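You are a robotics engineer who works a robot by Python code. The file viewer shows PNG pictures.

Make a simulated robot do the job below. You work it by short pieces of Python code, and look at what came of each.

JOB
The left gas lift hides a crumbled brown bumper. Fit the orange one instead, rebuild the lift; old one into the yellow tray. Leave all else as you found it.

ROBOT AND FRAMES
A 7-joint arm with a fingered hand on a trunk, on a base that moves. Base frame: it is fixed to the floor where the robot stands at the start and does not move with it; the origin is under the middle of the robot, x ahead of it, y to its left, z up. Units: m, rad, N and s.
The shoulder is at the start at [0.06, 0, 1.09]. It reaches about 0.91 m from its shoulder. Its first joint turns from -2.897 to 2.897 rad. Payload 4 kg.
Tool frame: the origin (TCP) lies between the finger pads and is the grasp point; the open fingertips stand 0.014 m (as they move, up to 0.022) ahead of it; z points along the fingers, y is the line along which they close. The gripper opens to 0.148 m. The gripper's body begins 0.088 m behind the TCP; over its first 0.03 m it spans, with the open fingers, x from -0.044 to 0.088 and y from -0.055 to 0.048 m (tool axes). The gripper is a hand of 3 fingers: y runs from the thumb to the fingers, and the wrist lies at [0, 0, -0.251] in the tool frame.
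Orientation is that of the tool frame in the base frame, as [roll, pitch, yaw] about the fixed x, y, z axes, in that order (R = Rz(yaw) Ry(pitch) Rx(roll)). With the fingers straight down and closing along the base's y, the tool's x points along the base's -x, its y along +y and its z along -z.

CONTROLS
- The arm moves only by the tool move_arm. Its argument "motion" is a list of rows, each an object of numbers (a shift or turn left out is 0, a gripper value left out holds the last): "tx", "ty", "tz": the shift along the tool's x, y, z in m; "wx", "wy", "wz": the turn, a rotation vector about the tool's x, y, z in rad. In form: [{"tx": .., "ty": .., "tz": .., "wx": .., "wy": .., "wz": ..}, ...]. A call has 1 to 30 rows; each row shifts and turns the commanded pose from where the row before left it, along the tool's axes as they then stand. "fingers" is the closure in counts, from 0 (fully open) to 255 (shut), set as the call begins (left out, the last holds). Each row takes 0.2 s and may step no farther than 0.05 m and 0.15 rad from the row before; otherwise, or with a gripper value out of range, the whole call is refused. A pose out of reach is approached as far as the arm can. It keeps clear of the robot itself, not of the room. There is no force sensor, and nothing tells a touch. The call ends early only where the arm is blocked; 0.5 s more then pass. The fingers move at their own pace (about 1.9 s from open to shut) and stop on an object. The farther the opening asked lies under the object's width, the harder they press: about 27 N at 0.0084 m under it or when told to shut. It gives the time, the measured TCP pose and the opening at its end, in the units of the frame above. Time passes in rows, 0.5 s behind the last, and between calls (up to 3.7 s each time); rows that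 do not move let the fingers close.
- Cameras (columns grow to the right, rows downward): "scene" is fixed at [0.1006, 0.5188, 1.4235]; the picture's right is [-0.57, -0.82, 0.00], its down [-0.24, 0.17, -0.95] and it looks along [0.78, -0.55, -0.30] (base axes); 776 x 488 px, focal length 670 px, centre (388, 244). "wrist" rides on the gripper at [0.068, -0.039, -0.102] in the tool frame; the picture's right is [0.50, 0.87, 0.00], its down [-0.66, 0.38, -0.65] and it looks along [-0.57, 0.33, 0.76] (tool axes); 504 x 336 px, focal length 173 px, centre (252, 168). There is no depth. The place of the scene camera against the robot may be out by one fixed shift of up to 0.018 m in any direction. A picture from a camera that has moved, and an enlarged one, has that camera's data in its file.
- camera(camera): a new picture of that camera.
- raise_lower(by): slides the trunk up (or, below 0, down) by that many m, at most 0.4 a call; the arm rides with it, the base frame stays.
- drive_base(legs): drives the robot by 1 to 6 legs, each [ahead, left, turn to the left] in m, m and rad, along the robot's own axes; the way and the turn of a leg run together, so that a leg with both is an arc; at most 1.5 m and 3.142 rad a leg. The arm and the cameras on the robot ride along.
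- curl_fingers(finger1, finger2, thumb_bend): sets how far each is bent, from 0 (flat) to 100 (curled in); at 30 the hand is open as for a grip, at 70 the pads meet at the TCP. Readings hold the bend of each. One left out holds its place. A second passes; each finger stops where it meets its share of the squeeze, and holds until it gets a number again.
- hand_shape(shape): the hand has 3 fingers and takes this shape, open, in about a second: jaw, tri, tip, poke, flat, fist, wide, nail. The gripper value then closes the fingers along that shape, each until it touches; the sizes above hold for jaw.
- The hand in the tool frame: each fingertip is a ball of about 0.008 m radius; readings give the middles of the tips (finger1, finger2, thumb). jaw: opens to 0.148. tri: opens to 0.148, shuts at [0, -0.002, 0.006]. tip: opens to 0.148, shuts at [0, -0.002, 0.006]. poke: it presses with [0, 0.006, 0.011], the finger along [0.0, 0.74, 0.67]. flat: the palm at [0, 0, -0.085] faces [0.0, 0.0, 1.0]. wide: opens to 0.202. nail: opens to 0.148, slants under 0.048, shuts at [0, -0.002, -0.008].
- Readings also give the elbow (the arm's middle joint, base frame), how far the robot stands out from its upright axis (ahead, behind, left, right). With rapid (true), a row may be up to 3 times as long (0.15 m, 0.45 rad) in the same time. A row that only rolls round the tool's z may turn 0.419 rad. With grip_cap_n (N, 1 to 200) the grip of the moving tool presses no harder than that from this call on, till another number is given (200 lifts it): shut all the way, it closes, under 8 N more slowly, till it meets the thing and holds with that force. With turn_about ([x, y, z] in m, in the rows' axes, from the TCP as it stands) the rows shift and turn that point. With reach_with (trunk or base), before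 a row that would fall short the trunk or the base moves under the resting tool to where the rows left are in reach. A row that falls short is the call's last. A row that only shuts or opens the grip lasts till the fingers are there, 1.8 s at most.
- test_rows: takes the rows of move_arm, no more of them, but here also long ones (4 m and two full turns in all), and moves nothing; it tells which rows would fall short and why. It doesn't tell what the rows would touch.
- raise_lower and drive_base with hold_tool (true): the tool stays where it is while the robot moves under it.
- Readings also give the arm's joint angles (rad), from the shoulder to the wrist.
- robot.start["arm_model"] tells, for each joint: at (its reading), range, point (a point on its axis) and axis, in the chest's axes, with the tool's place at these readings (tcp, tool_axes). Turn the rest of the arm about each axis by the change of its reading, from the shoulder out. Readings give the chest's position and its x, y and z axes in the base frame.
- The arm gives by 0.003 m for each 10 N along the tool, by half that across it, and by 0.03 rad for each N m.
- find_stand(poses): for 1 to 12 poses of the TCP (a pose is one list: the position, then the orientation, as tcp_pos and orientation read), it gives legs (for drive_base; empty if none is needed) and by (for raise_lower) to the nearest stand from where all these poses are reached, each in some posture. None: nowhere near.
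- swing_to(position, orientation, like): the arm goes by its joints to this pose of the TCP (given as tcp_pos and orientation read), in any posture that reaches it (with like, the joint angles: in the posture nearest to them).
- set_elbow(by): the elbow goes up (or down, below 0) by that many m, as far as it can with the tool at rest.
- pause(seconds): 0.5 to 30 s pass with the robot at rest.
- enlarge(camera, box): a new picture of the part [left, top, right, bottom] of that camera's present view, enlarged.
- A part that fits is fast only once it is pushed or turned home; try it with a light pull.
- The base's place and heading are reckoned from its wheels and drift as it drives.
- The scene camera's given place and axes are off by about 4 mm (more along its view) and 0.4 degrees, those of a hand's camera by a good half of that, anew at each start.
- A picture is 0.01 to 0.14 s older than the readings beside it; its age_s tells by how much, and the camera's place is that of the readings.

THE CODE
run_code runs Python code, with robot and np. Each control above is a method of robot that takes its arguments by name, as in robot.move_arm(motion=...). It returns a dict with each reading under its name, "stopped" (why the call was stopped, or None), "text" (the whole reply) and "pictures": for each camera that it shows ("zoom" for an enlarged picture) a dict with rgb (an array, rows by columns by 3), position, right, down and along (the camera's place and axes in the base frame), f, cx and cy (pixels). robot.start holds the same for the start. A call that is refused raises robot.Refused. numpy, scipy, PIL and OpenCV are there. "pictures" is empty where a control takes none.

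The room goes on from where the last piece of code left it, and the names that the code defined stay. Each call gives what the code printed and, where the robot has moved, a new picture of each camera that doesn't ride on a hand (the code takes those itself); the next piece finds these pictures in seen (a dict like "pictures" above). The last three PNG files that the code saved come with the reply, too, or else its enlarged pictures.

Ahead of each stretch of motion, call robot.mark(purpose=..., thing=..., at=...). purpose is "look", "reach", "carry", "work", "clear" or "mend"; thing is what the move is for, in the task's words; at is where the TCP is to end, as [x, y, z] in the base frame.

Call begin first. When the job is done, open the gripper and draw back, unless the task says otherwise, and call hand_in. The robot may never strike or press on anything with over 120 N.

Request:
begin()

```text
The code runs in /workdir/runs/start0.
clock: 0.0
tcp_pos: [0.4515, 0.04, 1.1839]
orientation: [3.141, 0.0, -3.14]
grip_width: 0.1481
shape: jaw
bend: [30.0, 30.0, 30.0]
fingertips: [[0.0707, 0.0413, 0.0062], [-0.0705, 0.0409, 0.0059], [0.0008, -0.0817, 0.0061]]
joint angles: [0.445, 0.113, 0.607, 1.546, -0.065, 1.501, -1.407]
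elbow: [0.1277, -0.0132, 1.4211]
trunk travel left (down, up): [-0.525, 0.065]
robot x, y, heading: [-0.0026, -0.0001, -0.001]
stands out: [0.535, 0.285, 0.328, 0.261]
chest position: [-0.0006, 0.0003, 1.0899]
chest axes: [[1.0, 0.0, 0.0], [0.0, 1.0, -0.0001], [0.0, 0.0001, 1.0]]
at 0 s; pictures: scene
```

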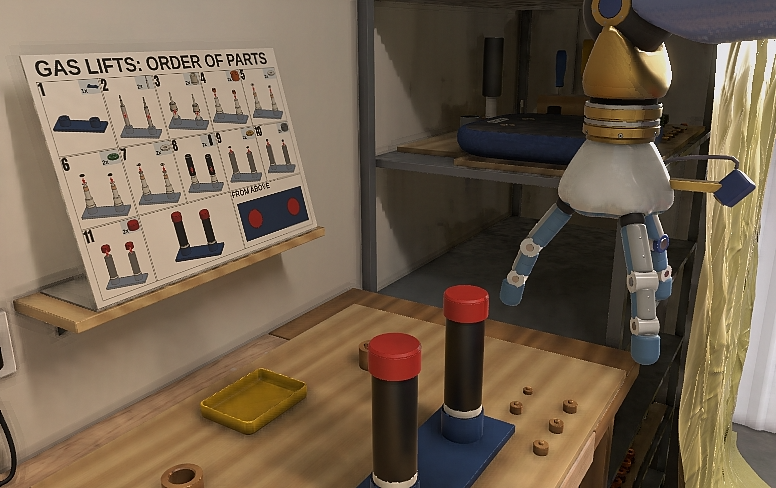

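```python
print(robot.start.keys())
print(robot.start['text'])
print(robot.start['arm_model'])
from PIL import Image
import os
def save(p,name):
    Image.fromarray(p['rgb']).save(name)
r=robot.enlarge(camera='scene',box=[10,40,330,320]); save(r['pictures']['zoom'],'a.png'); print(r['text'], r['pictures']['zoom']['rgb'].shape)
r=robot.camera(camera='wrist'); save(r['pictures']['wrist'],'b.png'); print({k:v for k,v in r['pictures']['wrist'].items() if k!='rgb'})
r=robot.enlarge(camera='scene',box=[300,270,640,488]); save(r['pictures']['zoom'],'c.png')
```

```text
dict_keys(['stopped', 'text', 'clock', 'tcp_pos', 'orientation', 'grip_width', 'shape', 'bend', 'fingertips', 'joint angles', 'elbow', 'trunk travel left (down, up)', 'robot x, y, heading', 'stands out', 'chest position', 'chest axes', 'pictures', 'arm_model'])
clock: 0.0
tcp_pos: [0.4515, 0.04, 1.1839]
orientation: [3.141, 0.0, -3.14]
grip_width: 0.1481
shape: jaw
bend: [30.0, 30.0, 30.0]
fingertips: [[0.0707, 0.0413, 0.0062], [-0.0705, 0.0409, 0.0059], [0.0008, -0.0817, 0.0061]]
joint angles: [0.445, 0.113, 0.607, 1.546, -0.065, 1.501, -1.407]
elbow: [0.1277, -0.0132, 1.4211]
trunk travel left (down, up): [-0.525, 0.065]
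robot x, y, heading: [-0.0026, -0.0001, -0.001]
stands out: [0.535, 0.285, 0.328, 0.261]
chest position: [-0.0006, 0.0003, 1.0899]
chest axes: [[1.0, 0.0, 0.0], [0.0, 1.0, -0.0001], [0.0, 0.0001, 1.0]]
{'at': [0.44506, 0.11432, 0.60668, 1.54584, -0.06493, 1.50133, -1.40708], 'range': [[-2.86234, 2.86234], [-1.46608, 2.05949], [-2.56563, 2.56563], [0.03491, 2.56563], [-2.86234, 2.86234], [-2.00713, 2.00713], [-3.00197, 3.00197]], 'point': [[0.06, -0.0001, -0.1617], [0.06, -0.0001, 0.0002], [0.0704, -0.005, 0.1005], [0.1304, -0.0107, 0.3312], [0.2352, 0.0042, 0.3604], [0.4517, 0.0398, 0.3453], [0.4517, 0.0398, 0.2753]], 'axis': [[0.0, 0.0001, -1.0], [0.4305, 0.9026, 0.0001], [0.1029, -0.0491, 0.9935], [-0.1576, 0.9854, 0.0651], [0.9844, 0.162, -0.0687], [-0.1624, 0.9867, 0.0004], [0.0007, 0.0005, -1.0]], 'slides': [False, False, False, False, False, False, False], 'tcp': [0.4518, 0.0399, 0.0946], 'tool_axes': [[-1.0, 0.0006, -0.0007], [0.0006, 1.0, 0.0005], [0.0007, 0.0005, -1.0]]}
1.74 times; it has an f, cx and cy of its own (488, 776, 3)
{'position': array([3.843e-01, 8.000e-04, 1.288e+00]), 'right': array([-0.5001,  0.866 , -0.0017]), 'down': array([0.6539, 0.3789, 0.6549]), 'along': array([ 0.5677,  0.3263, -0.7558]), 'f': 172.8, 'cx': 252.0, 'cy': 168.0, 'age_s': 0.038}
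at 0 s; pictures: a.png, b.png, c.png
```

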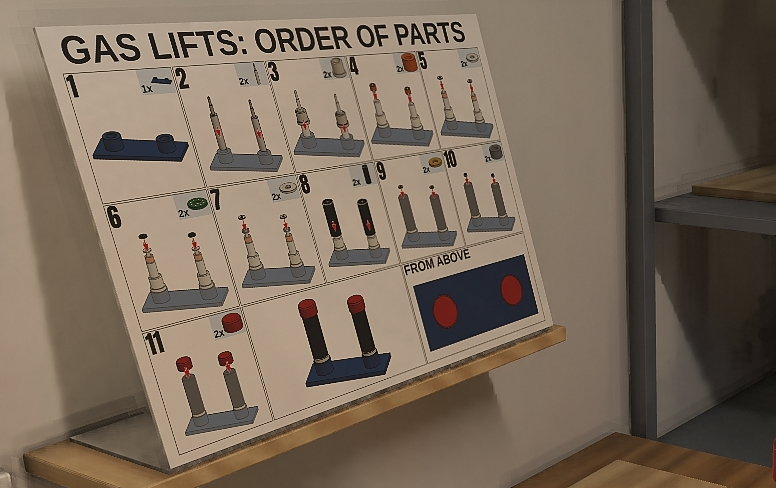

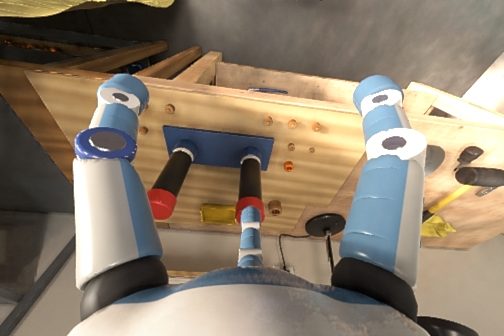

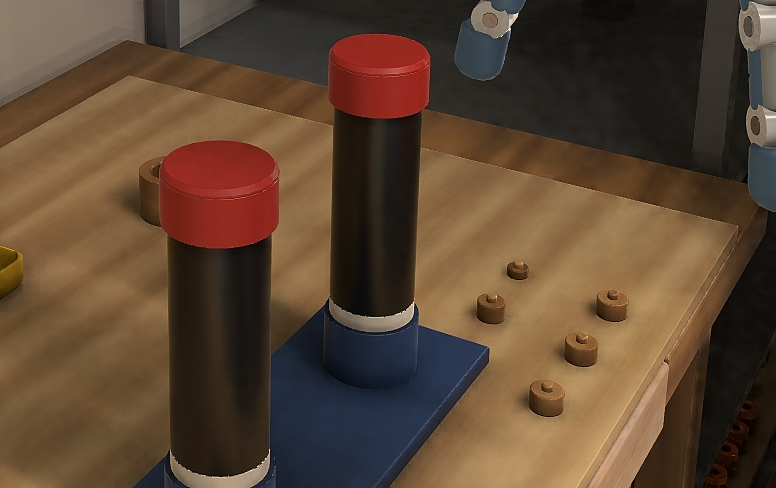

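```python
def zoom(cam,box,name):
    r=robot.enlarge(camera=cam,box=box); p=r['pictures']['zoom']; save(p,name); return p
zoom('scene',[95,62,195,145],'a.png')
zoom('scene',[185,62,295,145],'b.png')
zoom('scene',[55,135,195,228],'c.png')
```

```text
at 0 s; pictures: a.png, b.png, c.png
```

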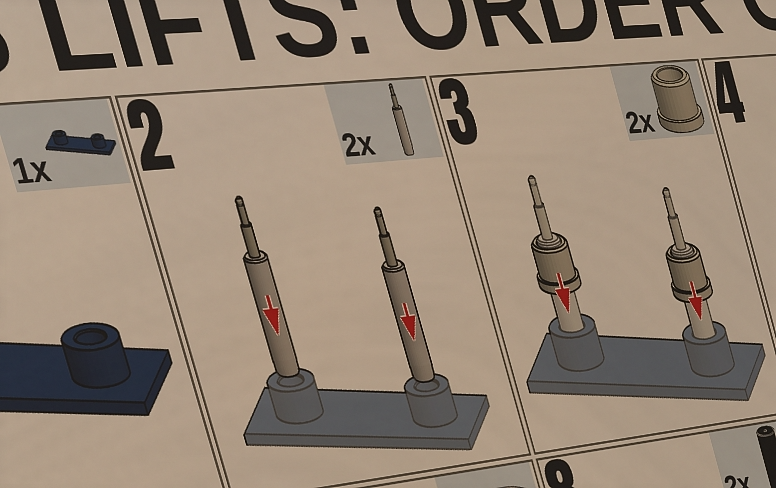

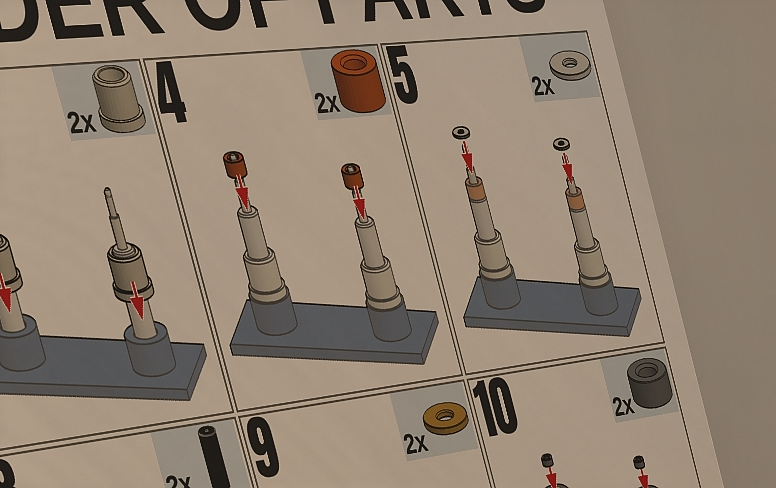

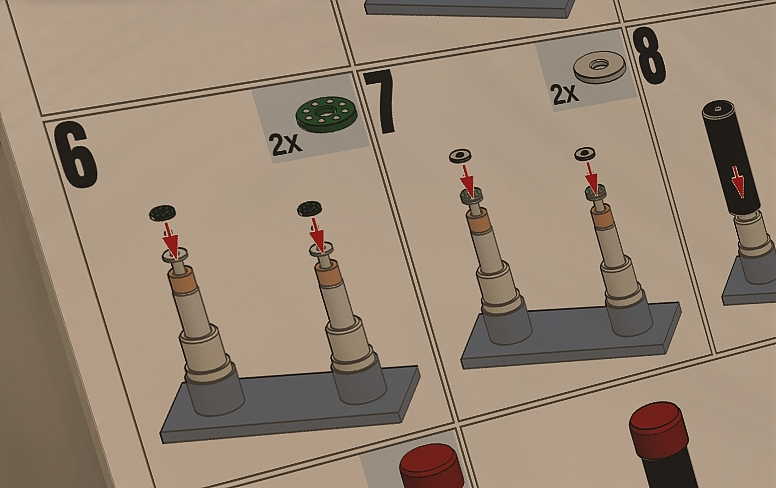

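```python
zoom('scene',[175,118,305,205],'a.png')
zoom('scene',[70,195,240,305],'b.png')
zoom('wrist',[130,90,340,230],'c.png')
```

```text
at 0 s; pictures: a.png, b.png, c.png
```

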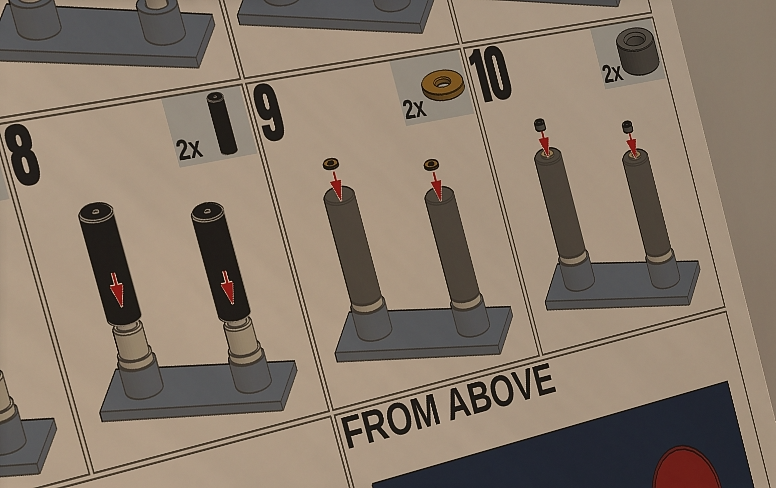

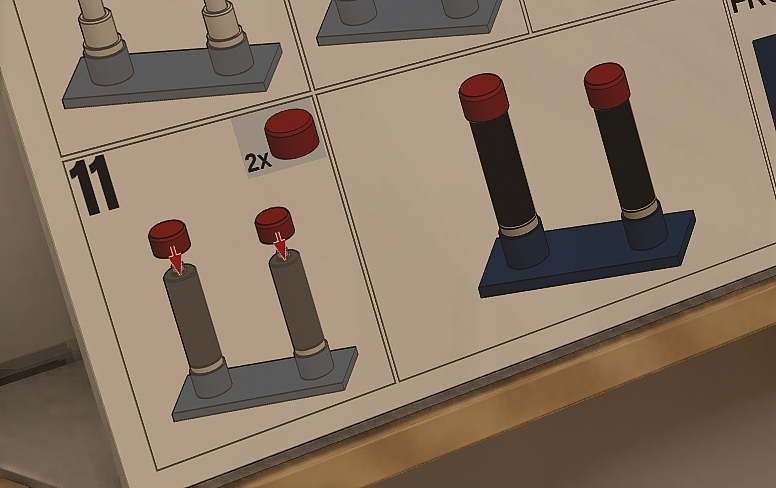

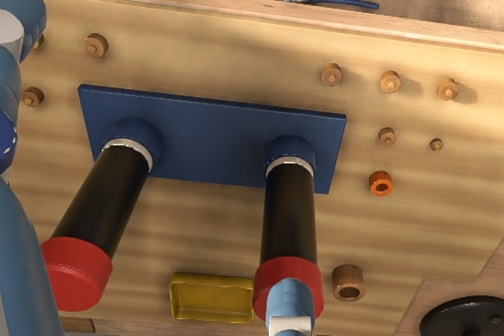

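```python
import cv2
from scipy.spatial.transform import Rotation as Rot
def ray(p,u,v):
    d=np.array(p['along'])+np.array(p['right'])*(u-p['cx'])/p['f']+np.array(p['down'])*(v-p['cy'])/p['f']
    return np.array(p['position'],float), d/np.linalg.norm(d)
def proj(p,X):
    d=np.array(X,float)-np.array(p['position']); z=d@np.array(p['along'])
    return np.array([p['cx']+p['f']*(d@np.array(p['right']))/z, p['cy']+p['f']*(d@np.array(p['down']))/z]).T
def onz(p,u,v,z):
    o,d=ray(p,u,v); return o+d*(z-o[2])/d[2]
def tri(*obs):
    A=np.zeros((3,3));b=np.zeros(3);R=[]
    for p,u,v in obs:
        o,d=ray(p,u,v);M=np.eye(3)-np.outer(d,d);A+=M;b+=M@o;R.append((o,M))
    X=np.linalg.solve(A,b); return X,[np.linalg.norm(M@(X-o)) for o,M in R]
W1=zoom('wrist',[235,105,335,225],'a.png')
W2=zoom('wrist',[130,90,230,225],'b.png')
S1=zoom('scene',[140,330,460,488],'c.png')
S0=robot.camera(camera='scene')['pictures']['scene']
W0=robot.camera(camera='wrist')['pictures']['wrist']
for p in (W1,W2,S1,S0): print({k:v for k,v in p.items() if k!='rgb'},p['rgb'].shape)
```

```text
{'position': array([3.843e-01, 8.000e-04, 1.288e+00]), 'right': array([-0.5001,  0.866 , -0.0017]), 'down': array([0.6539, 0.3789, 0.6549]), 'along': array([ 0.5677,  0.3263, -0.7558]), 'f': 483.9, 'cx': 159.6, 'cy': 176.4, 'age_s': 0.038} (336, 504, 3)
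{'position': array([3.843e-01, 8.000e-04, 1.288e+00]), 'right': array([-0.5001,  0.866 , -0.0017]), 'down': array([0.6539, 0.3789, 0.6549]), 'along': array([ 0.5677,  0.3263, -0.7558]), 'f': 430.1, 'cx': 431.2, 'cy': 194.1, 'age_s': 0.038} (336, 504, 3)
{'position': array([0.1006, 0.5188, 1.4235]), 'right': array([-0.5719, -0.8203,  0.    ]), 'down': array([-0.2438,  0.17  , -0.9548]), 'along': array([ 0.7833, -0.546 , -0.2972]), 'f': 1625.7, 'cx': 601.4, 'cy': -103.7, 'age_s': 0.064} (488, 776, 3)
{'position': array([0.1006, 0.5188, 1.4235]), 'right': array([-0.5719, -0.8203,  0.    ]), 'down': array([-0.2438,  0.17  , -0.9548]), 'along': array([ 0.7833, -0.546 , -0.2972]), 'f': 670.4, 'cx': 388.0, 'cy': 244.0, 'age_s': 0.064} (488, 776, 3)
at 0 s; pictures: a.png, b.png, c.png
```

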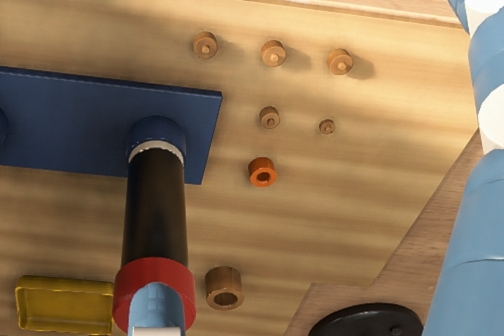

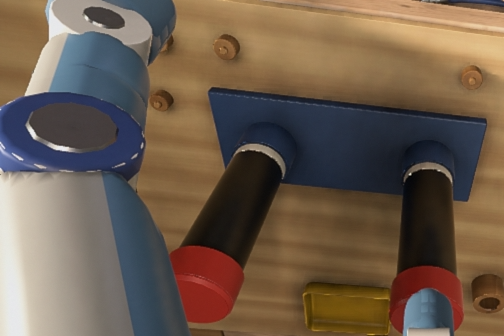

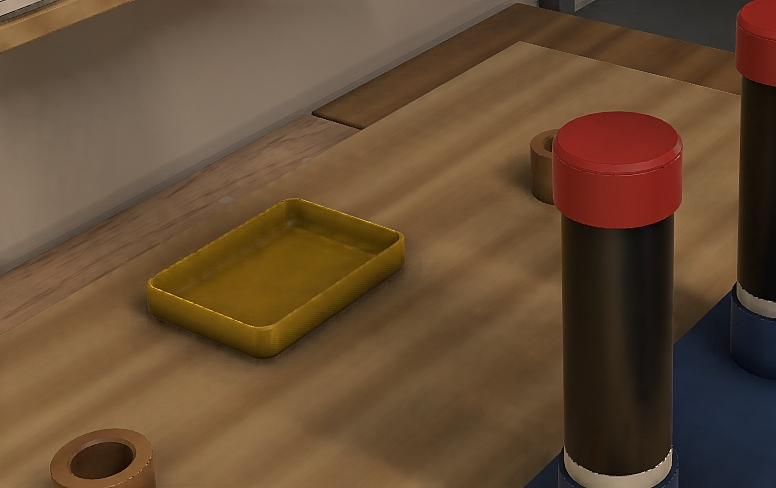

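```python
Sc=zoom('scene',[480,370,600,470],'a.png')
Wc=zoom('wrist',[140,95,224,151],'b.png')
Wd=zoom('wrist',[240,105,330,180],'c.png')
for p in (Sc,Wc,Wd): print(p['f'],p['cx'],p['cy'])
print(tri((S0,514,426),(W2,209,89)))
print(tri((S0,540,443),(W2,226,48)))
print(tri((S1,102,455),(W1,225,297)))
```

```text
3271.5 -353.8 -614.9
1036.9 672.0 438.0
774.2 104.2 282.2
(array([ 0.66399244, -0.08782903,  0.90694992]), [np.float64(0.0018838011267442076), np.float64(0.0018838011267442091)])
(array([ 0.61098997, -0.08178314,  0.91164252]), [np.float64(0.0016187247019626833), np.float64(0.0016187247019625497)])
(array([0.79328195, 0.33162668, 0.92559753]), [np.float64(0.0024440577842631617), np.float64(0.002444057784263259)])
at 0 s; pictures: a.png, b.png, c.png
```

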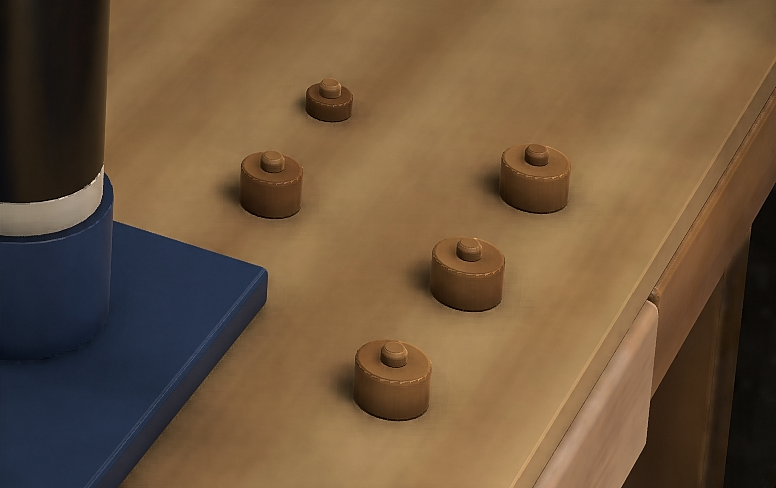

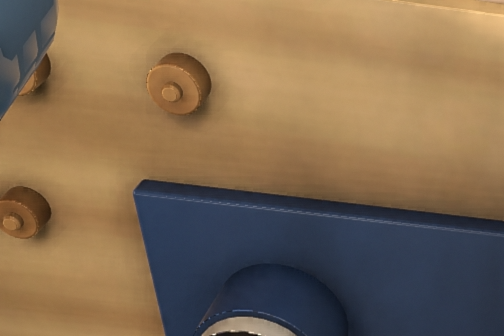

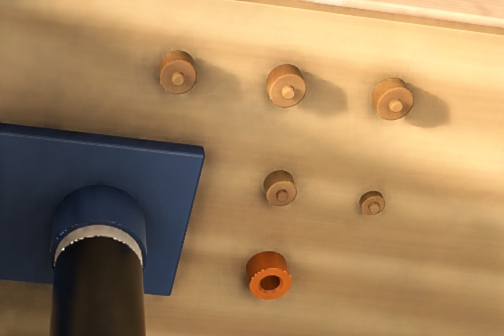

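```python
print('pin',tri((Sc,394,349),(Wc,170,93)))
print('pin',tri((Sc,271,157),(Wc,11,223)))
print('corner',tri((Sc,266,270),(Wc,135,193)))
Sr=zoom('scene',[345,275,515,385],'a.png')
Wr=zoom('wrist',[135,170,285,240],'b.png')
We=zoom('wrist',[255,115,325,175],'c.png')
for p in (Sr,Wr,We): print(p['f'],p['cx'],p['cy'])
```

```text
pin (array([ 0.61227139, -0.0834517 ,  0.9136762 ]), [np.float64(8.933953646886488e-05), np.float64(8.933953646888664e-05)])
pin (array([ 0.70066517, -0.12693162,  0.91401273]), [np.float64(0.0008014281609429129), np.float64(0.0008014281609427692)])
corner (array([ 0.6636738 , -0.0871937 ,  0.90993174]), [np.float64(5.524554000138103e-07), np.float64(5.524553999710494e-07)])
2974.1 201.7 -137.5
580.7 393.1 43.7
967.8 39.2 296.8
at 0 s; pictures: a.png, b.png, c.png
```

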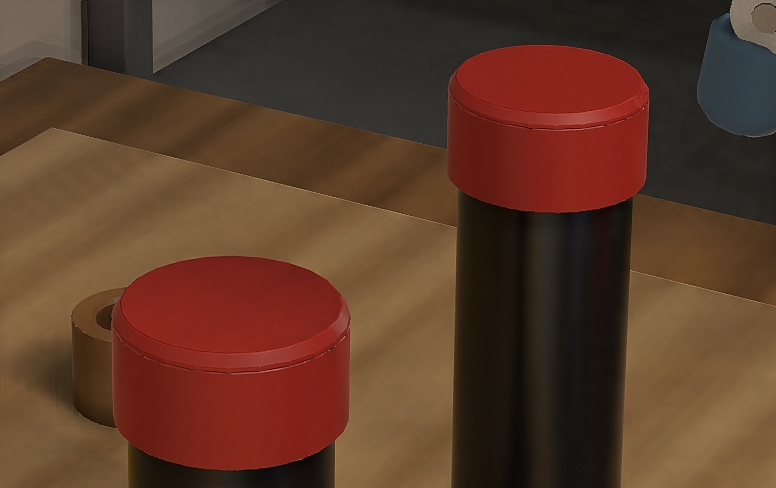

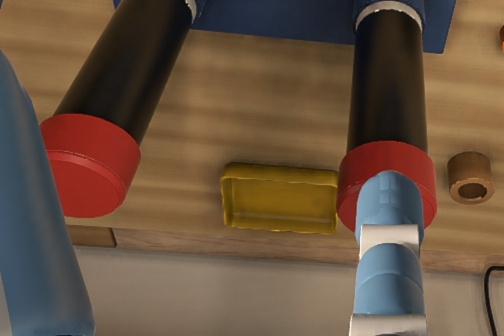

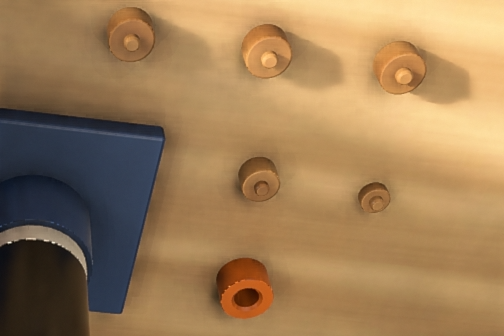

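```python
from scipy.optimize import least_squares
def circ(c,r,n=90):
    t=np.linspace(0,2*np.pi,n); return np.c_[c[0]+r*np.cos(t),c[1]+r*np.sin(t),np.full(n,c[2])]
def fitc(obs,x0,fix={}):
    # obs: list of (p,[(u,v),..]); x=(cx,cy,z,r)
    free=[i for i in range(4) if i not in fix]
    def full(y):
        x=np.array(x0,float); x[free]=y
        for k,v in fix.items(): x[k]=v
        return x
    def res(y):
        x=full(y); out=[]
        for p,pts in obs:
            P=proj(p,circ(x[:3],x[3],1441))
            for q in pts:
                d=np.linalg.norm(P-np.array(q),axis=1); i=d.argmin()
                w=onz(p,q[0],q[1],x[2]); s=np.sign(np.linalg.norm(w[:2]-x[:2])-x[3])
                out.append(s*d[i])
        return out
    s=least_squares(res,np.array(x0,float)[free],diff_step=1e-4,x_scale=0.001)
    return full(s.x),np.round(s.fun,1)
def over(p,circles,name,pts=[],sc=1):
    im=np.ascontiguousarray(p['rgb']).copy()
    if sc!=1: im=cv2.resize(im,None,fx=sc,fy=sc,interpolation=cv2.INTER_CUBIC)
    for c,r in circles:
        P=proj(p,circ(c,r))*sc
        cv2.polylines(im,[np.round(P*16).astype(np.int32)],True,(0,255,0),1,cv2.LINE_AA,4)
    for X in pts:
        q=proj(p,X)*sc; cv2.drawMarker(im,(int(round(q[0])),int(round(q[1]))),(0,255,255),cv2.MARKER_CROSS,9,1)
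    Image.fromarray(im).save(name)
# right cap: top face centre
print(tri((Sr,549,79),(Wr,82,190)))
# peg
for z in (0.895,0.897,0.9):
    print(z,fitc([(Sc,[(356,402),(372,416),(392,420),(412,417),(428,405)])],[.612,-.083,z,.011],{2:z}))
for z in (0.909,0.910,0.911):
    print(z,fitc([(Sc,[(356,361),(372,381),(392,386),(412,383),(431,366),(393,339)])],[.612,-.083,z,.011],{2:z}))
print(fitc([(Sr,[(458,186),(490,205),(545,212),(600,208),(632,196)]),(Wr,[(55,114),(80,113),(110,122),(134,140),(141,153)])],[.62,0,1.08,.028]))
print(fitc([(Sr,[(448,90),(480,120),(545,129),(600,127),(640,110),(650,95)]),(Wr,[(50,152),(80,153),(105,162),(125,180)])],[.62,0,1.1,.028]))
```

```text
(array([ 0.68802132, -0.01176878,  1.11211073]), [np.float64(0.002770721800624692), np.float64(0.0027707218006246264)])
0.895 (array([ 0.61561306, -0.08736056,  0.895     ,  0.01001686]), array([-0.6,  1.2,  0.3, -1.2,  0.4]))
0.897 (array([ 0.61366386, -0.0850648 ,  0.897     ,  0.00997958]), array([-0.6,  1.2,  0.3, -1.2,  0.4]))
0.9 (array([ 0.61074769, -0.08163383,  0.9       ,  0.0099266 ]), array([-0.6,  1.2,  0.3, -1.2,  0.4]))
0.909 (array([ 0.61279699, -0.08400026,  0.909     ,  0.01031347]), array([-1.9,  2.1,  1.5, -1.1, -0.8,  2.1]))
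0.91 (array([ 0.61180355, -0.08282146,  0.91      ,  0.01028921]), array([-1.9,  2.1,  1.5, -1.1, -0.8,  2.1]))
0.911 (array([ 0.61081405, -0.08166072,  0.911     ,  0.01027678]), array([-1.9,  2.1,  1.6, -1. , -0.8,  2. ]))
(array([0.07945945, 0.17386718, 1.09203492, 0.60635548]), array([ 28.5,   4.5, -10.9, -14.8,  -6.9,  10.5,  -3.5,  -9.3,  -4.5,
         4.2]))
(array([0.34910349, 0.16937029, 1.12122075, 0.34534853]), array([ 28.9,  -3.9, -17.3, -18. ,  -2.7,  12.4,  15.2,  -2.1,  -9.1,
        -5.3]))
at 0 s; pictures: none, as the robot has not moved
```

```python
def fitc(obs,x0,fix={}):
    free=[i for i in range(4) if i not in fix]
    def full(y):
        x=np.array(x0,float); x[free]=y
        for k,v in fix.items(): x[k]=v
        return x
    def res(y):
        x=full(y); out=[]
        for p,pts in obs:
            for q in pts:
                def g(u,v): return np.linalg.norm(onz(p,u,v,x[2])[:2]-x[:2])-x[3]
                g0=g(*q); gr=np.hypot(g(q[0]+.5,q[1])-g0,g(q[0],q[1]+.5)-g0)*2
                out.append(g0/gr)
        return out
    s=least_squares(res,np.array(x0,float)[free],x_scale=0.001)
    return np.round(full(s.x),5),np.round(s.fun,1)
print(fitc([(Sr,[(458,190),(490,205),(545,212),(600,208),(632,196)]),(Wr,[(55,114),(80,113),(110,122),(134,140)])],[.688,-.012,1.08,.028]))
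print(fitc([(Sr,[(448,90),(480,120),(545,129),(600,127),(640,110),(650,95)]),(Wr,[(50,152),(80,153),(105,162),(125,180)])],[.688,-.012,1.1,.028]))
print(fitc([(Sr,[(456,78),(549,45),(641,82),(549,112),(480,104),(620,103)]),(Wr,[(80,217),(110,210),(122,192),(100,167),(70,160)])],[.688,-.012,1.1,.025]))
print(fitc([(Sr,[(128,446),(170,463),(230,470),(290,463),(335,440)]),(Wr,[(350,150),(370,142),(390,140),(410,144),(427,153)])],[.66,.14,1.08,.028]))
print(fitc([(Sr,[(111,322),(150,360),(230,374),(290,368),(335,345),(351,315)])],[.66,.14,1.108,.028],{2:1.108}))
```

```text
(array([ 0.69572, -0.01784,  1.08703,  0.03793]), array([-2.2,  2.7,  2.2, -0.1, -5.9,  0.6,  3.5,  3.1, -0.8]))
(array([ 0.69099, -0.01333,  1.10889,  0.02872]), array([ 0.2,  0.1, -3.7, -3.1, -5.3, -0.4,  6.1,  7.2,  6.1,  1.4]))
(array([ 0.69562, -0.01791,  1.10977,  0.02647]), array([ 2.3,  5.3, -1.5, -5.9,  0.8, -6.7, -6.3, -6.7,  5.9, 10.5,  6.9]))
(array([0.63412, 0.13849, 1.08054, 0.03214]), array([-0.5,  0.2,  0.1, -0.3, -4.8,  0.4,  2.5,  3.7,  3.5,  2.8]))
(array([0.62724, 0.14326, 1.108  , 0.02871]), array([-0.3,  0.4,  0.3,  1. , -1.8,  0.8]))
at 0 s; pictures: none, as the robot has not moved
```

```python
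def redmask(p):
    a=p['rgb'].astype(float); return ((a[...,0]>1.9*a[...,1])&(a[...,0]>1.9*a[...,2])&(a[...,0]>55)&(abs(a[...,1]-a[...,2])<0.13*a[...,0])).astype(np.uint8)
def blobpts(mask,seed):
    mask=cv2.morphologyEx(mask,cv2.MORPH_CLOSE,np.ones((5,5),np.uint8))
    n,l=cv2.connectedComponents(mask); m=(l==l[seed[1],seed[0]]).astype(np.uint8)
    c=max(cv2.findContours(m,cv2.RETR_EXTERNAL,cv2.CHAIN_APPROX_NONE)[0],key=len)[:,0,:].astype(float)+0.5
    return c
def hullres(p,rings,pts):
    P=np.vstack([proj(p,circ(c,r,120)) for c,r in rings]).astype(np.float32)
    H=cv2.convexHull(P)
    return np.array([cv2.pointPolygonTest(H,(float(q[0]),float(q[1])),True) for q in pts])-0.5
cR_s=blobpts(redmask(Sr),(549,150))[::5]; cL_s=blobpts(redmask(Sr),(230,400))[::5]
cR_w=blobpts(redmask(Wr),(90,140))[::3]; cL_w=blobpts(redmask(Wr),(390,155))[::3]
cR_w=np.array([q for q in cR_w if q[0]>40+ (q[1]-120)*0.27+6]); cL_w=np.array([q for q in cL_w if q[1]<168 or q[0]<348 or q[0]>430])
def cap(x,y,z,r,h): return [((x,y,z),r-0.002),((x,y,z-0.002),r),((x,y,z-h),r)]
def res(v):
    return np.r_[hullres(Sr,cap(v[0],v[1],v[4],v[5],v[6]),cR_s),hullres(Wr,cap(v[0],v[1],v[4],v[5],v[6]),cR_w)*2,
                 hullres(Sr,cap(v[2],v[3],v[4],v[5],v[6]),cL_s),hullres(Wr,cap(v[2],v[3],v[4],v[5],v[6]),cL_w)*2]
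s=least_squares(res,[.69,-.013,.628,.143,1.11,.028,.03],diff_step=3e-4,x_scale=.001,loss='soft_l1'); v=s.x;print(v.round(4),np.std(s.fun))
over(Sr,cap(v[0],v[1],*v[4:])+cap(v[2],v[3],*v[4:]),'a.png');over(Wr,cap(v[0],v[1],*v[4:])+cap(v[2],v[3],*v[4:]),'b.png',sc=2)
for n,q in dict(p1=(131,42),p2=(269,59),p3=(403,76),p4=(261,189),p5=(376,204)).items(): print(n,onz(We,*q,0.9137 if n!='p5' else .910).round(4))
print('orange',onz(We,246,298,0.92),onz(We,246,298,0.915),onz(We,244,278,0.8985))
print('tray',[onz(S1,*q,0.918).round(3) for q in [(147,283),(293,196),(408,233),(265,331)]])
print('tray w',[onz(Wr,*q,0.918).round(3) for q in [(221,177),(222,227),(338,235)]])
print('plate',[onz(W2,*q,0.910).round(3) for q in [(209,89),(486,124),(469,201)]])
print('edge',[onz(W0,*q,0.8985).round(3) for q in [(170,87),(350,108),(30,72)]])
print('lamp',onz(W0,325,225,0.9))
```

```text
[ 0.6981 -0.0201  0.6314  0.1399  1.1095  0.0284  0.0296] 4.844013670042012
p1 [0.5246 0.1253 0.9137]
p2 [0.502  0.1799 0.9137]
p3 [0.4796 0.2344 0.9137]
p4 [0.556  0.2186 0.9137]
p5 [0.537  0.2737 0.91  ]
orange [0.60921112 0.25015248 0.92      ] [0.61226698 0.25354042 0.915     ] [0.6118403  0.25520315 0.8985    ]
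tray [array([0.954, 0.252, 0.918]), array([1.005, 0.135, 0.918]), array([0.919, 0.097, 0.918]), array([0.866, 0.216, 0.918])]
tray w [array([0.914, 0.097, 0.918]), array([1.006, 0.129, 0.918]), array([0.954, 0.254, 0.918])]
plate [array([ 0.66 , -0.087,  0.91 ]), array([0.558, 0.165, 0.91 ]), array([0.655, 0.208, 0.91 ])]
edge [array([ 0.567, -0.095,  0.899]), array([0.407, 0.272, 0.898]), array([ 0.68 , -0.347,  0.899])]
lamp [0.7950096  0.58738793 0.9       ]
at 0 s; pictures: a.png, b.png
```

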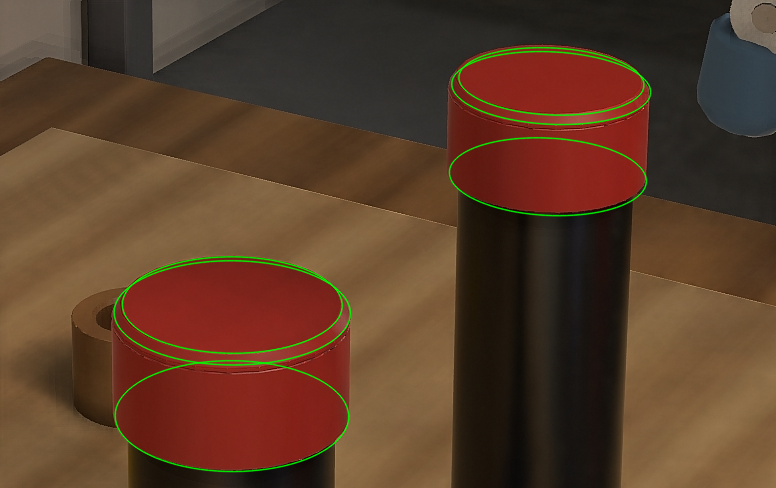

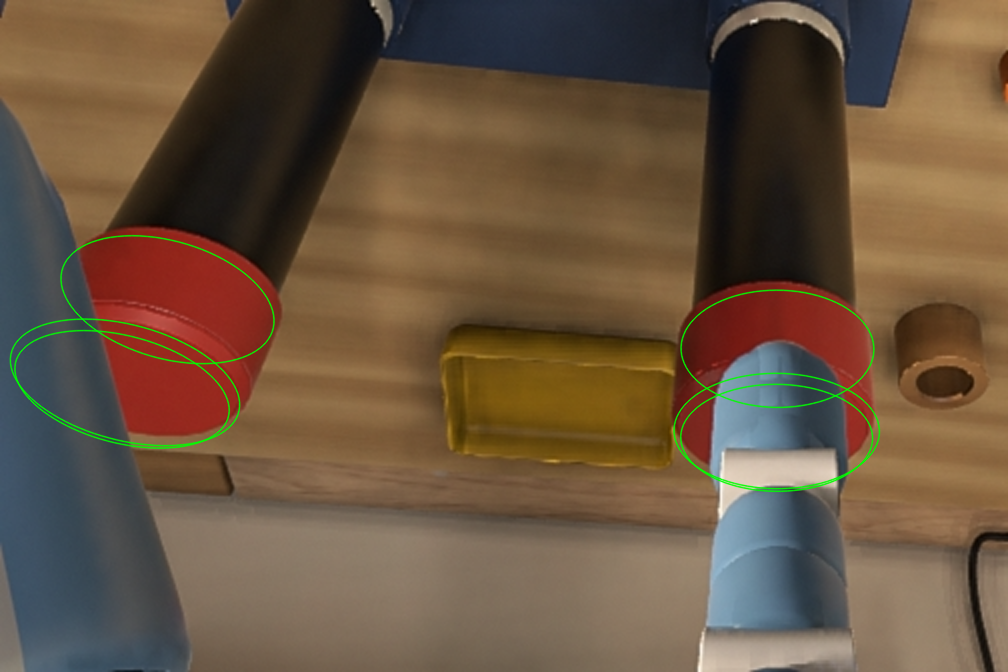

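```python
def Rof(o): return Rot.from_euler('xyz',o).as_matrix()
st=robot.start
tips=np.array(st['tcp_pos'])+np.array(st['fingertips'])@Rof(st['orientation']).T
Sh=zoom('scene',[470,180,720,375],'a.png')
def overballs(p,Xs,r,name,sc=1):
    im=np.ascontiguousarray(p['rgb']).copy()
    if sc!=1: im=cv2.resize(im,None,fx=sc,fy=sc,interpolation=cv2.INTER_CUBIC)
    for X in Xs:
        q=proj(p,X)*sc; z=(np.array(X)-p['position'])@p['along']
        cv2.circle(im,(int(q[0]*16),int(q[1]*16)),int(p['f']*r/z*sc*16),(0,255,0),1,cv2.LINE_AA,4)
    Image.fromarray(im).save(name)
overballs(Sh,tips,0.008,'a.png'); overballs(W0,tips,0.008,'b.png',sc=2)
o=[np.pi,0,np.pi]
poses=[[0.628,0.141,1.29]+o,[0.628,0.141,1.03]+o,[0.5246,0.1253,0.91]+o,[0.48,0.234,0.91]+o,[0.537,0.274,0.91]+o,[0.72,0.33,1.05]+o,[0.72,0.33,1.29]+o]
print(robot.find_stand(poses=poses)['text'])
print(robot.find_stand(poses=poses+[[0.92,0.19,0.93]+o])['text'])
print(robot.find_stand(poses=poses[:5])['text'])
```

```text
legs: None
by: None
legs: None
by: None
legs: [[0.225, 0.0, 0.0]]
by: 0.0
at 0 s; pictures: scene, a.png, b.png
```

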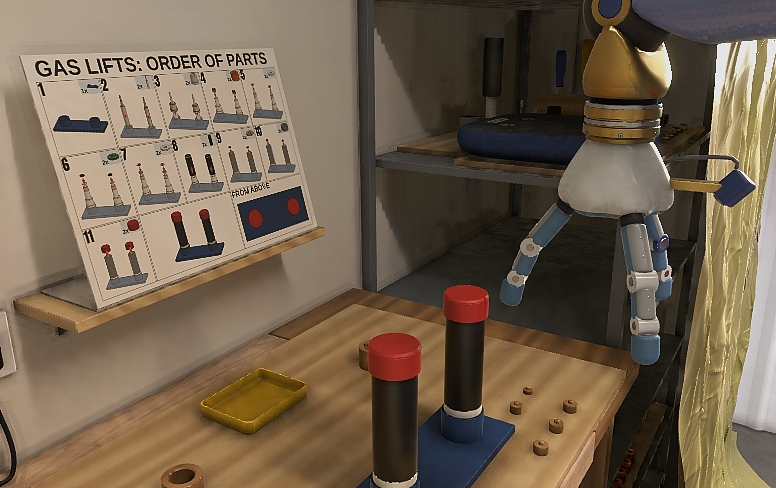

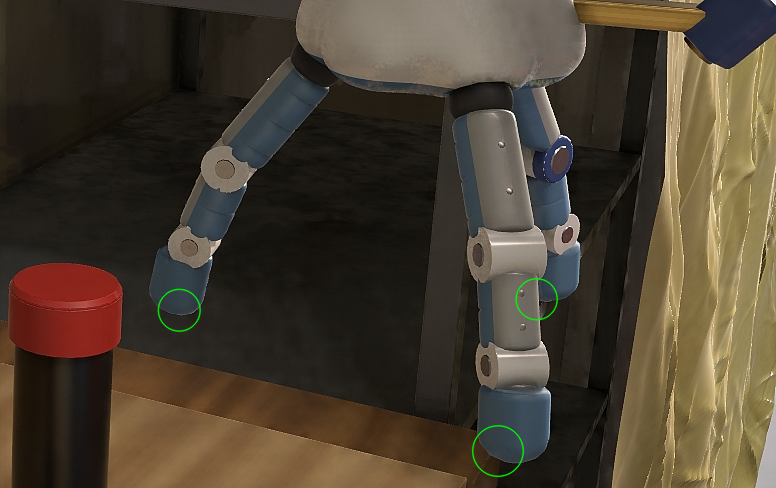

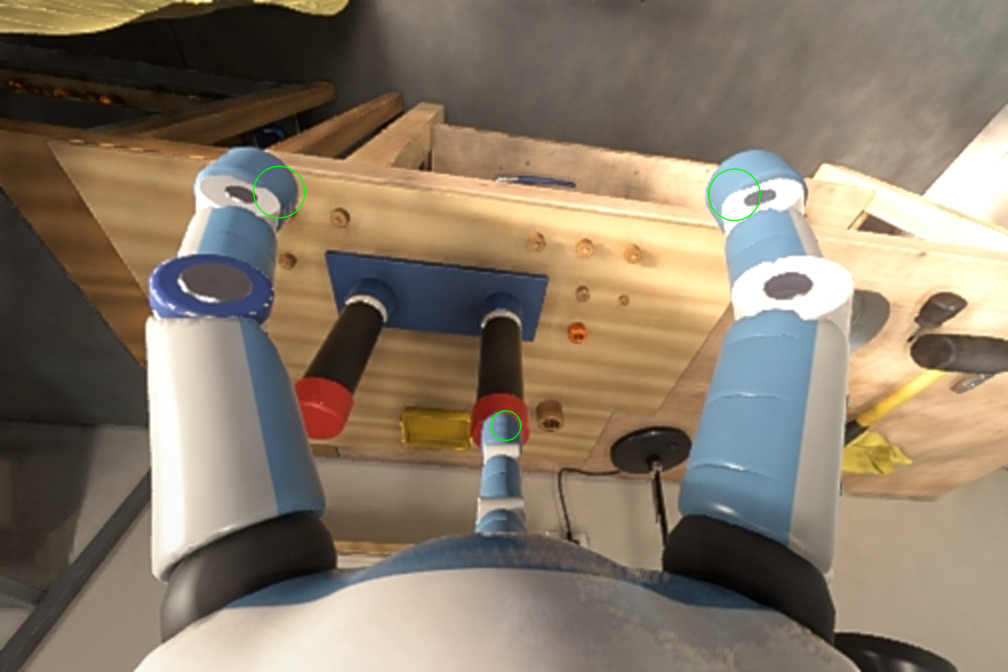

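```python
for P in ([[0.92,0.19,0.93]+o],[[0.85,0.19,0.93]+o],[[0.8,0.19,0.93]+o],[[0.628,0.141,1.23]+o],[[0.628,0.141,1.23]+o]+poses[1:5],[[0.628,0.141,1.23]+o]+poses[1:5]+[[0.70,0.33,1.05]+o,[0.68,0.30,1.2]+o],[[1.2,0.3,0.95]+o],[[0.92,0.19,0.93,np.pi,0.6,np.pi]],[[0.92,0.19,0.93,np.pi,-0.6,np.pi]]):
    print(P[-1][:5],robot.find_stand(poses=P)['text'].replace('\n',' '))
Wf=zoom('wrist',[150,0,450,140],'a.png')
Wg=zoom('wrist',[255,150,400,260],'b.png')
Sf=zoom('scene',[520,330,720,488],'c.png')
```

```text
[0.92, 0.19, 0.93, 3.141592653589793, 0] legs: [[0.3, -0.075, 0.0], [0.0, 0.0, 0.262]] by: 0.0
[0.85, 0.19, 0.93, 3.141592653589793, 0] legs: [[0.3, -0.075, 0.0], [0.0, 0.0, 0.262]] by: 0.0
[0.8, 0.19, 0.93, 3.141592653589793, 0] legs: [[0.225, 0.075, 0.0]] by: 0.0
[0.628, 0.141, 1.23, 3.141592653589793, 0] legs: [[0.225, 0.075, 0.0]] by: 0.0
[0.537, 0.274, 0.91, 3.141592653589793, 0] legs: [[0.225, 0.0, 0.0]] by: 0.0
[0.68, 0.3, 1.2, 3.141592653589793, 0] legs: [[0.225, 0.0, 0.0]] by: 0.0
[1.2, 0.3, 0.95, 3.141592653589793, 0] legs: None by: None
[0.92, 0.19, 0.93, 3.141592653589793, 0.6] legs: [[0.225, 0.0, 0.0]] by: 0.0
[0.92, 0.19, 0.93, 3.141592653589793, -0.6] legs: None by: None
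at 0 s; pictures: scene, a.png, b.png, c.png
```

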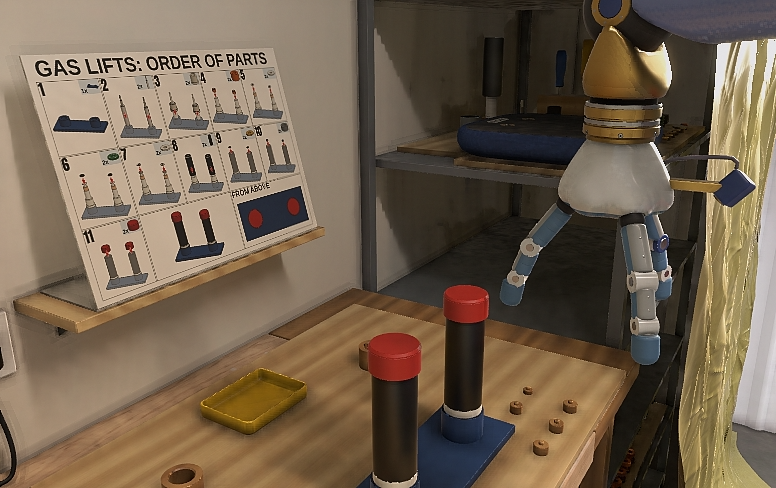

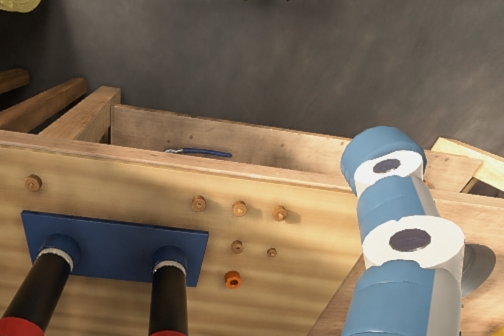

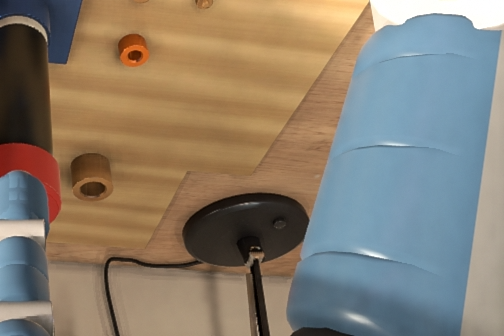

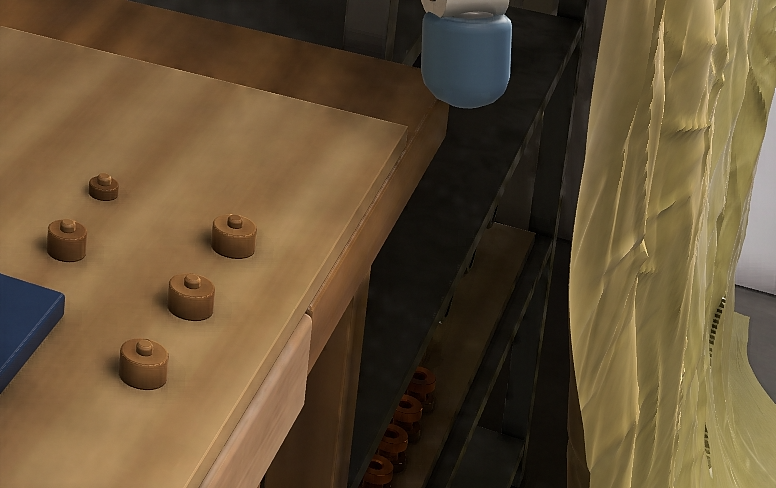

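```python
LOG=[]
cur=dict(robot.start)
def upd(r,show=True):
    global cur
    cur=r; LOG.append({k:v for k,v in r.items() if k not in('pictures','text')})
    if show: print('stop',r['stopped'],'t',r['clock'],'tcp',np.round(r['tcp_pos'],4),'ori',np.round(r['orientation'],4),'w',r['grip_width'],'\n tips',r['fingertips'],'bend',r['bend'],'q',r['joint angles'],'base',r['robot x, y, heading'],'chest z',r['chest position'][2])
    return r
robot.mark(purpose='reach',thing='red cap of the left gas lift',at=[0.66,0.04,1.184])
r=upd(robot.drive_base(legs=[[0.21,0,0]]))
print(r['text'])
WA=robot.camera(camera='wrist')['pictures']['wrist']
Image.fromarray(cv2.resize(WA['rgb'],None,fx=2,fy=2,interpolation=cv2.INTER_CUBIC)).save('a.png')
```

```text
stop None t 2.1 tcp [0.6583 0.0409 1.1854] ori [ 3.141  0.    -3.138] w 0.1481 
 tips [[0.0707, 0.0413, 0.0062], [-0.0705, 0.0409, 0.0059], [0.0008, -0.0817, 0.0061]] bend [30.0, 30.0, 30.0] q [0.445, 0.115, 0.607, 1.545, -0.065, 1.501, -1.407] base [0.2073, 0.0008, 0.004] chest z 1.0896
clock: 2.1
tcp_pos: [0.6583, 0.0409, 1.1854]
orientation: [3.141, 0.0, -3.138]
grip_width: 0.1481
shape: jaw
bend: [30.0, 30.0, 30.0]
fingertips: [[0.0707, 0.0413, 0.0062], [-0.0705, 0.0409, 0.0059], [0.0008, -0.0817, 0.0061]]
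joint angles: [0.445, 0.115, 0.607, 1.545, -0.065, 1.501, -1.407]
elbow: [0.3414, -0.0089, 1.4241]
trunk travel left (down, up): [-0.525, 0.065]
robot x, y, heading: [0.2073, 0.0008, 0.004]
stands out: [0.534, 0.322, 0.328, 0.263]
chest position: [0.2074, -0.0003, 1.0896]
chest axes: [[1.0, 0.0025, 0.0004], [-0.0025, 1.0, -0.0001], [-0.0004, 0.0001, 1.0]]
at 2 s; pictures: scene, a.png
```

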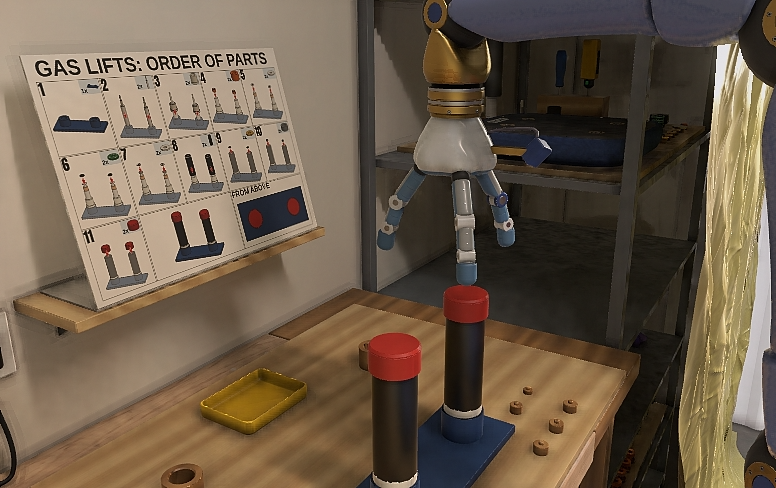

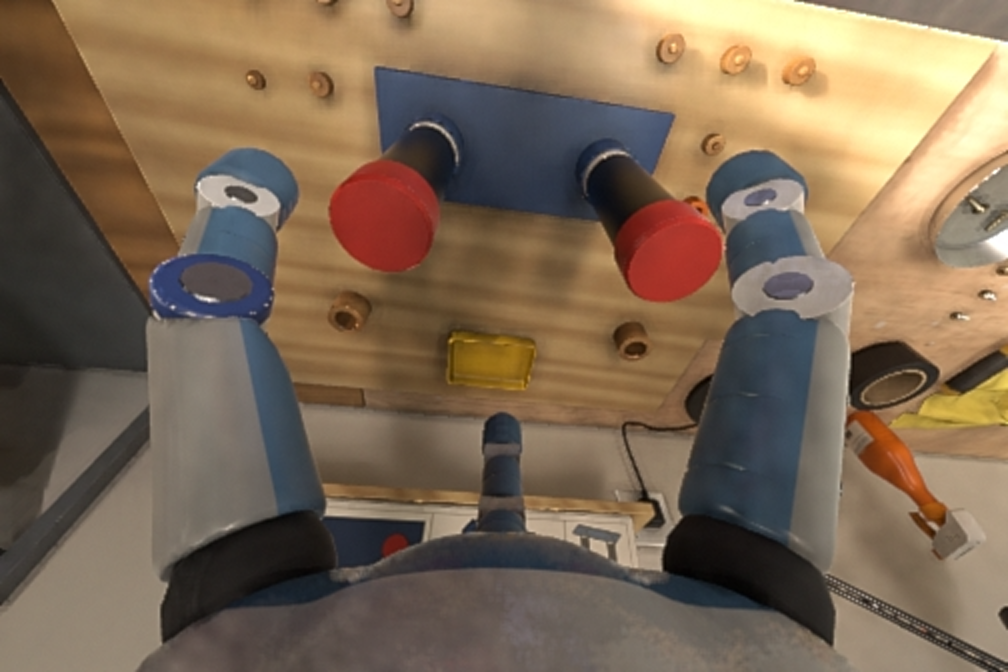

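```python
WA1=zoom('wrist',[285,65,385,155],'a.png')
WA2=zoom('wrist',[305,10,425,90],'b.png')
WA3=zoom('wrist',[110,15,260,140],'c.png')
for p in (WA1,WA2,WA3): print(p['f'],p['cx'],p['cy'],p['position'])
```

```text
645.2 -57.9 384.5 [0.5918 0.0025 1.2882]
725.8 -222.6 663.6 [0.5918 0.0025 1.2882]
464.5 432.1 411.3 [0.5918 0.0025 1.2882]
at 2 s; pictures: a.png, b.png, c.png
```

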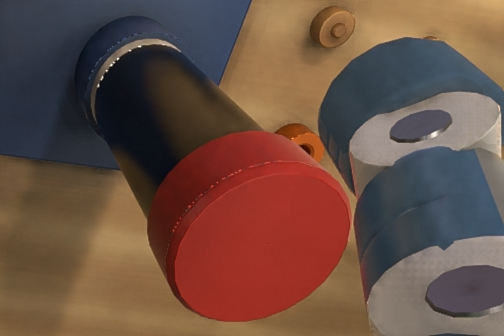

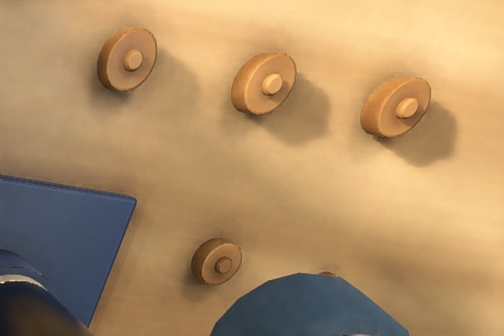

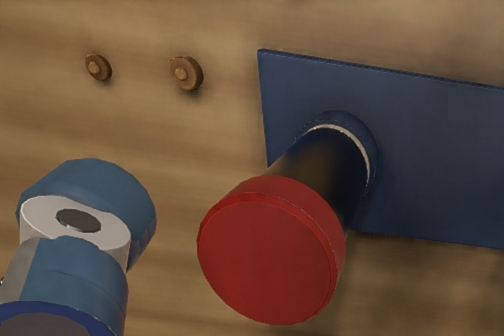

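```python
def adj(p,dt,dr):
    R=Rot.from_rotvec(dr).as_matrix(); q=dict(p)
    q['position']=np.array(p['position'])+dt
    for k in('right','down','along'): q[k]=R@np.array(p[k])
    return q
cL_a=blobpts(redmask(WA1),(260,240))[::5]; cL_a=np.array([q for q in cL_a if not(q[0]>272 and q[1]<175) and q[0]<345])
cR_a=blobpts(redmask(WA3),(270,260))[::4]
PT={ 'p1':[('0',We,131,42),('A',WA2,134,60)],'p2':[('0',We,269,59),('A',WA2,273,84)],'p3':[('0',We,403,76),('A',WA2,407,108)],'p4':[('0',We,261,189),('A',WA2,224,264)],
 'r1':[('S',Sc,394,349),('0',Wc,170,93)],'r4':[('S',Sc,271,157),('0',Wc,11,223),('A',WA3,180,73)],'r5':[('S',Sc,329,85),('A',WA3,93,68)],
 'c1':[('S',Sc,266,270),('0',Wc,135,193),('A',WA3,258,50)],'c2':[('0',We,163,137),('A',WA2,136,200)],'ring':[('S',S1,102,455),('0',W1,225,297),('A',WA,316.5,173.5)]}
names=list(PT); X0=np.concatenate([tri(*[o_[1:] for o_ in PT[n]])[0] for n in names])
def res(v):
    cams={'S':(v[0:3],v[3:6]),'0':(v[6:9],v[9:12]),'A':(v[12:15],v[15:18])}
    c=v[18:25]; X=v[25:].reshape(-1,3); out=[]
    out+=list(v[0:3]/.01)+list(v[3:6]/.005)+list(v[12:15]/.002)+list(v[15:18]/.003)+list((v[6:9]-v[12:15])/[.003,.003,.001])+list((v[9:12]-v[15:18])/[.002,.002,.004])
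    for n,x in zip(names,X):
        for k,p,u,w in PT[n]: out+=list((proj(adj(p,*cams[k]),x)-[u+.5,w+.5])/1.0)
    for k,p,pts,i in [('S',Sr,cR_s,0),('S',Sr,cL_s,2),('0',Wr,cR_w,0),('0',Wr,cL_w,2),('A',WA1,cL_a,2),('A',WA3,cR_a,0)]:
        out+=list(hullres(adj(p,*cams[k]),cap(c[i],c[i+1],*c[4:]),pts)/3)
    zs=[X[names.index(n)][2] for n in('p1','p2','p3','p4','r1','r4')]; out+=list((zs-np.mean(zs))/.0003)
    return np.array(out)
def solve(res,x0,steps,it=12,loss='soft_l1'):
    def jac(x):
        J=[]
        for i in range(len(x)):
            d=np.zeros(len(x)); d[i]=steps if np.isscalar(steps) else steps[i]
            J.append((res(x+d)-res(x-d))/(2*d[i]))
        return np.array(J).T
    return least_squares(res,x0,jac=jac,x_scale=.001,loss=loss,max_nfev=it*2)
def cap(x,y,z,r,h): return [((x,y,z),r-0.0025),((x,y,z-0.0025),r),((x,y,z-h),r)]
s=solve(res,np.r_[np.zeros(18),[.69,-.013,.628,.143,1.11,.028,.03],X0],1e-4)
v=s.x; print(v[:18].reshape(-1,3).round(4)); print(v[18:25].round(4)); print({n:x.round(4) for n,x in zip(names,v[25:].reshape(-1,3))}); print(np.std(s.fun),s.fun[18:70].round(1))
CS=(v[0:3].copy(),v[3:6].copy()); c=v[18:25]
over(adj(Sr,*CS),cap(c[0],c[1],*c[4:])+cap(c[2],c[3],*c[4:]),'a.png');over(adj(WA1,v[12:15],v[15:18]),cap(c[2],c[3],*c[4:]),'b.png',sc=2)
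SA=zoom('scene',[365,60,565,290],'c.png')
tips=np.array(cur['tcp_pos'])+np.array(cur['fingertips'])@Rof(cur['orientation']).T
overballs(adj(SA,*CS),list(tips)+[np.array(cur['tcp_pos'])+[0,0,z] for z in(.09,.14,.18)]+[WA['position']],0.008,'c.png',sc=1.5)
```

```text
[[ 0.0043 -0.003  -0.0089]
 [ 0.0026 -0.0013 -0.0003]
 [-0.0025  0.0036 -0.0003]
 [-0.0029  0.0002 -0.0004]
 [-0.0002  0.0001  0.0003]
 [-0.0035  0.0005  0.0006]]
[ 0.6958 -0.016   0.6293  0.1425  1.1047  0.028   0.0296]
{'p1': array([0.5252, 0.1306, 0.9059]), 'p2': array([0.5019, 0.1861, 0.9059]), 'p3': array([0.4788, 0.2415, 0.9059]), 'p4': array([0.5563, 0.2252, 0.906 ]), 'r1': array([ 0.6145, -0.0826,  0.906 ]), 'r4': array([ 0.7042, -0.1272,  0.9059]), 'r5': array([ 0.7325, -0.1812,  0.8993]), 'c1': array([ 0.6661, -0.0865,  0.9023]), 'c2': array([0.5585, 0.1709, 0.9015]), 'ring': array([0.7885, 0.3327, 0.9264])}
0.5844041472243736 [-0.   1.   0.  -0.5 -0.1  0.5  0.1 -0.3  0.1  0.1 -0.1 -0.1  0.2 -0.7
 -0.2  0.4  0.1  0.7 -0.4  0.6  0.6  0.  -0.1  0.4  0.4  0.5 -0.3  0.
 -0.1 -0.4 -0.9 -0.3 -0.2 -1.3  0.4 -0.4  0.3  0.2 -0.3 -0.2  0.2  0.4
 -0.5  1.6  0.5  0.4 -0.2  0.  -0.1 -0.2 -0.1  0. ]
at 2 s; pictures: a.png, b.png, c.png
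```

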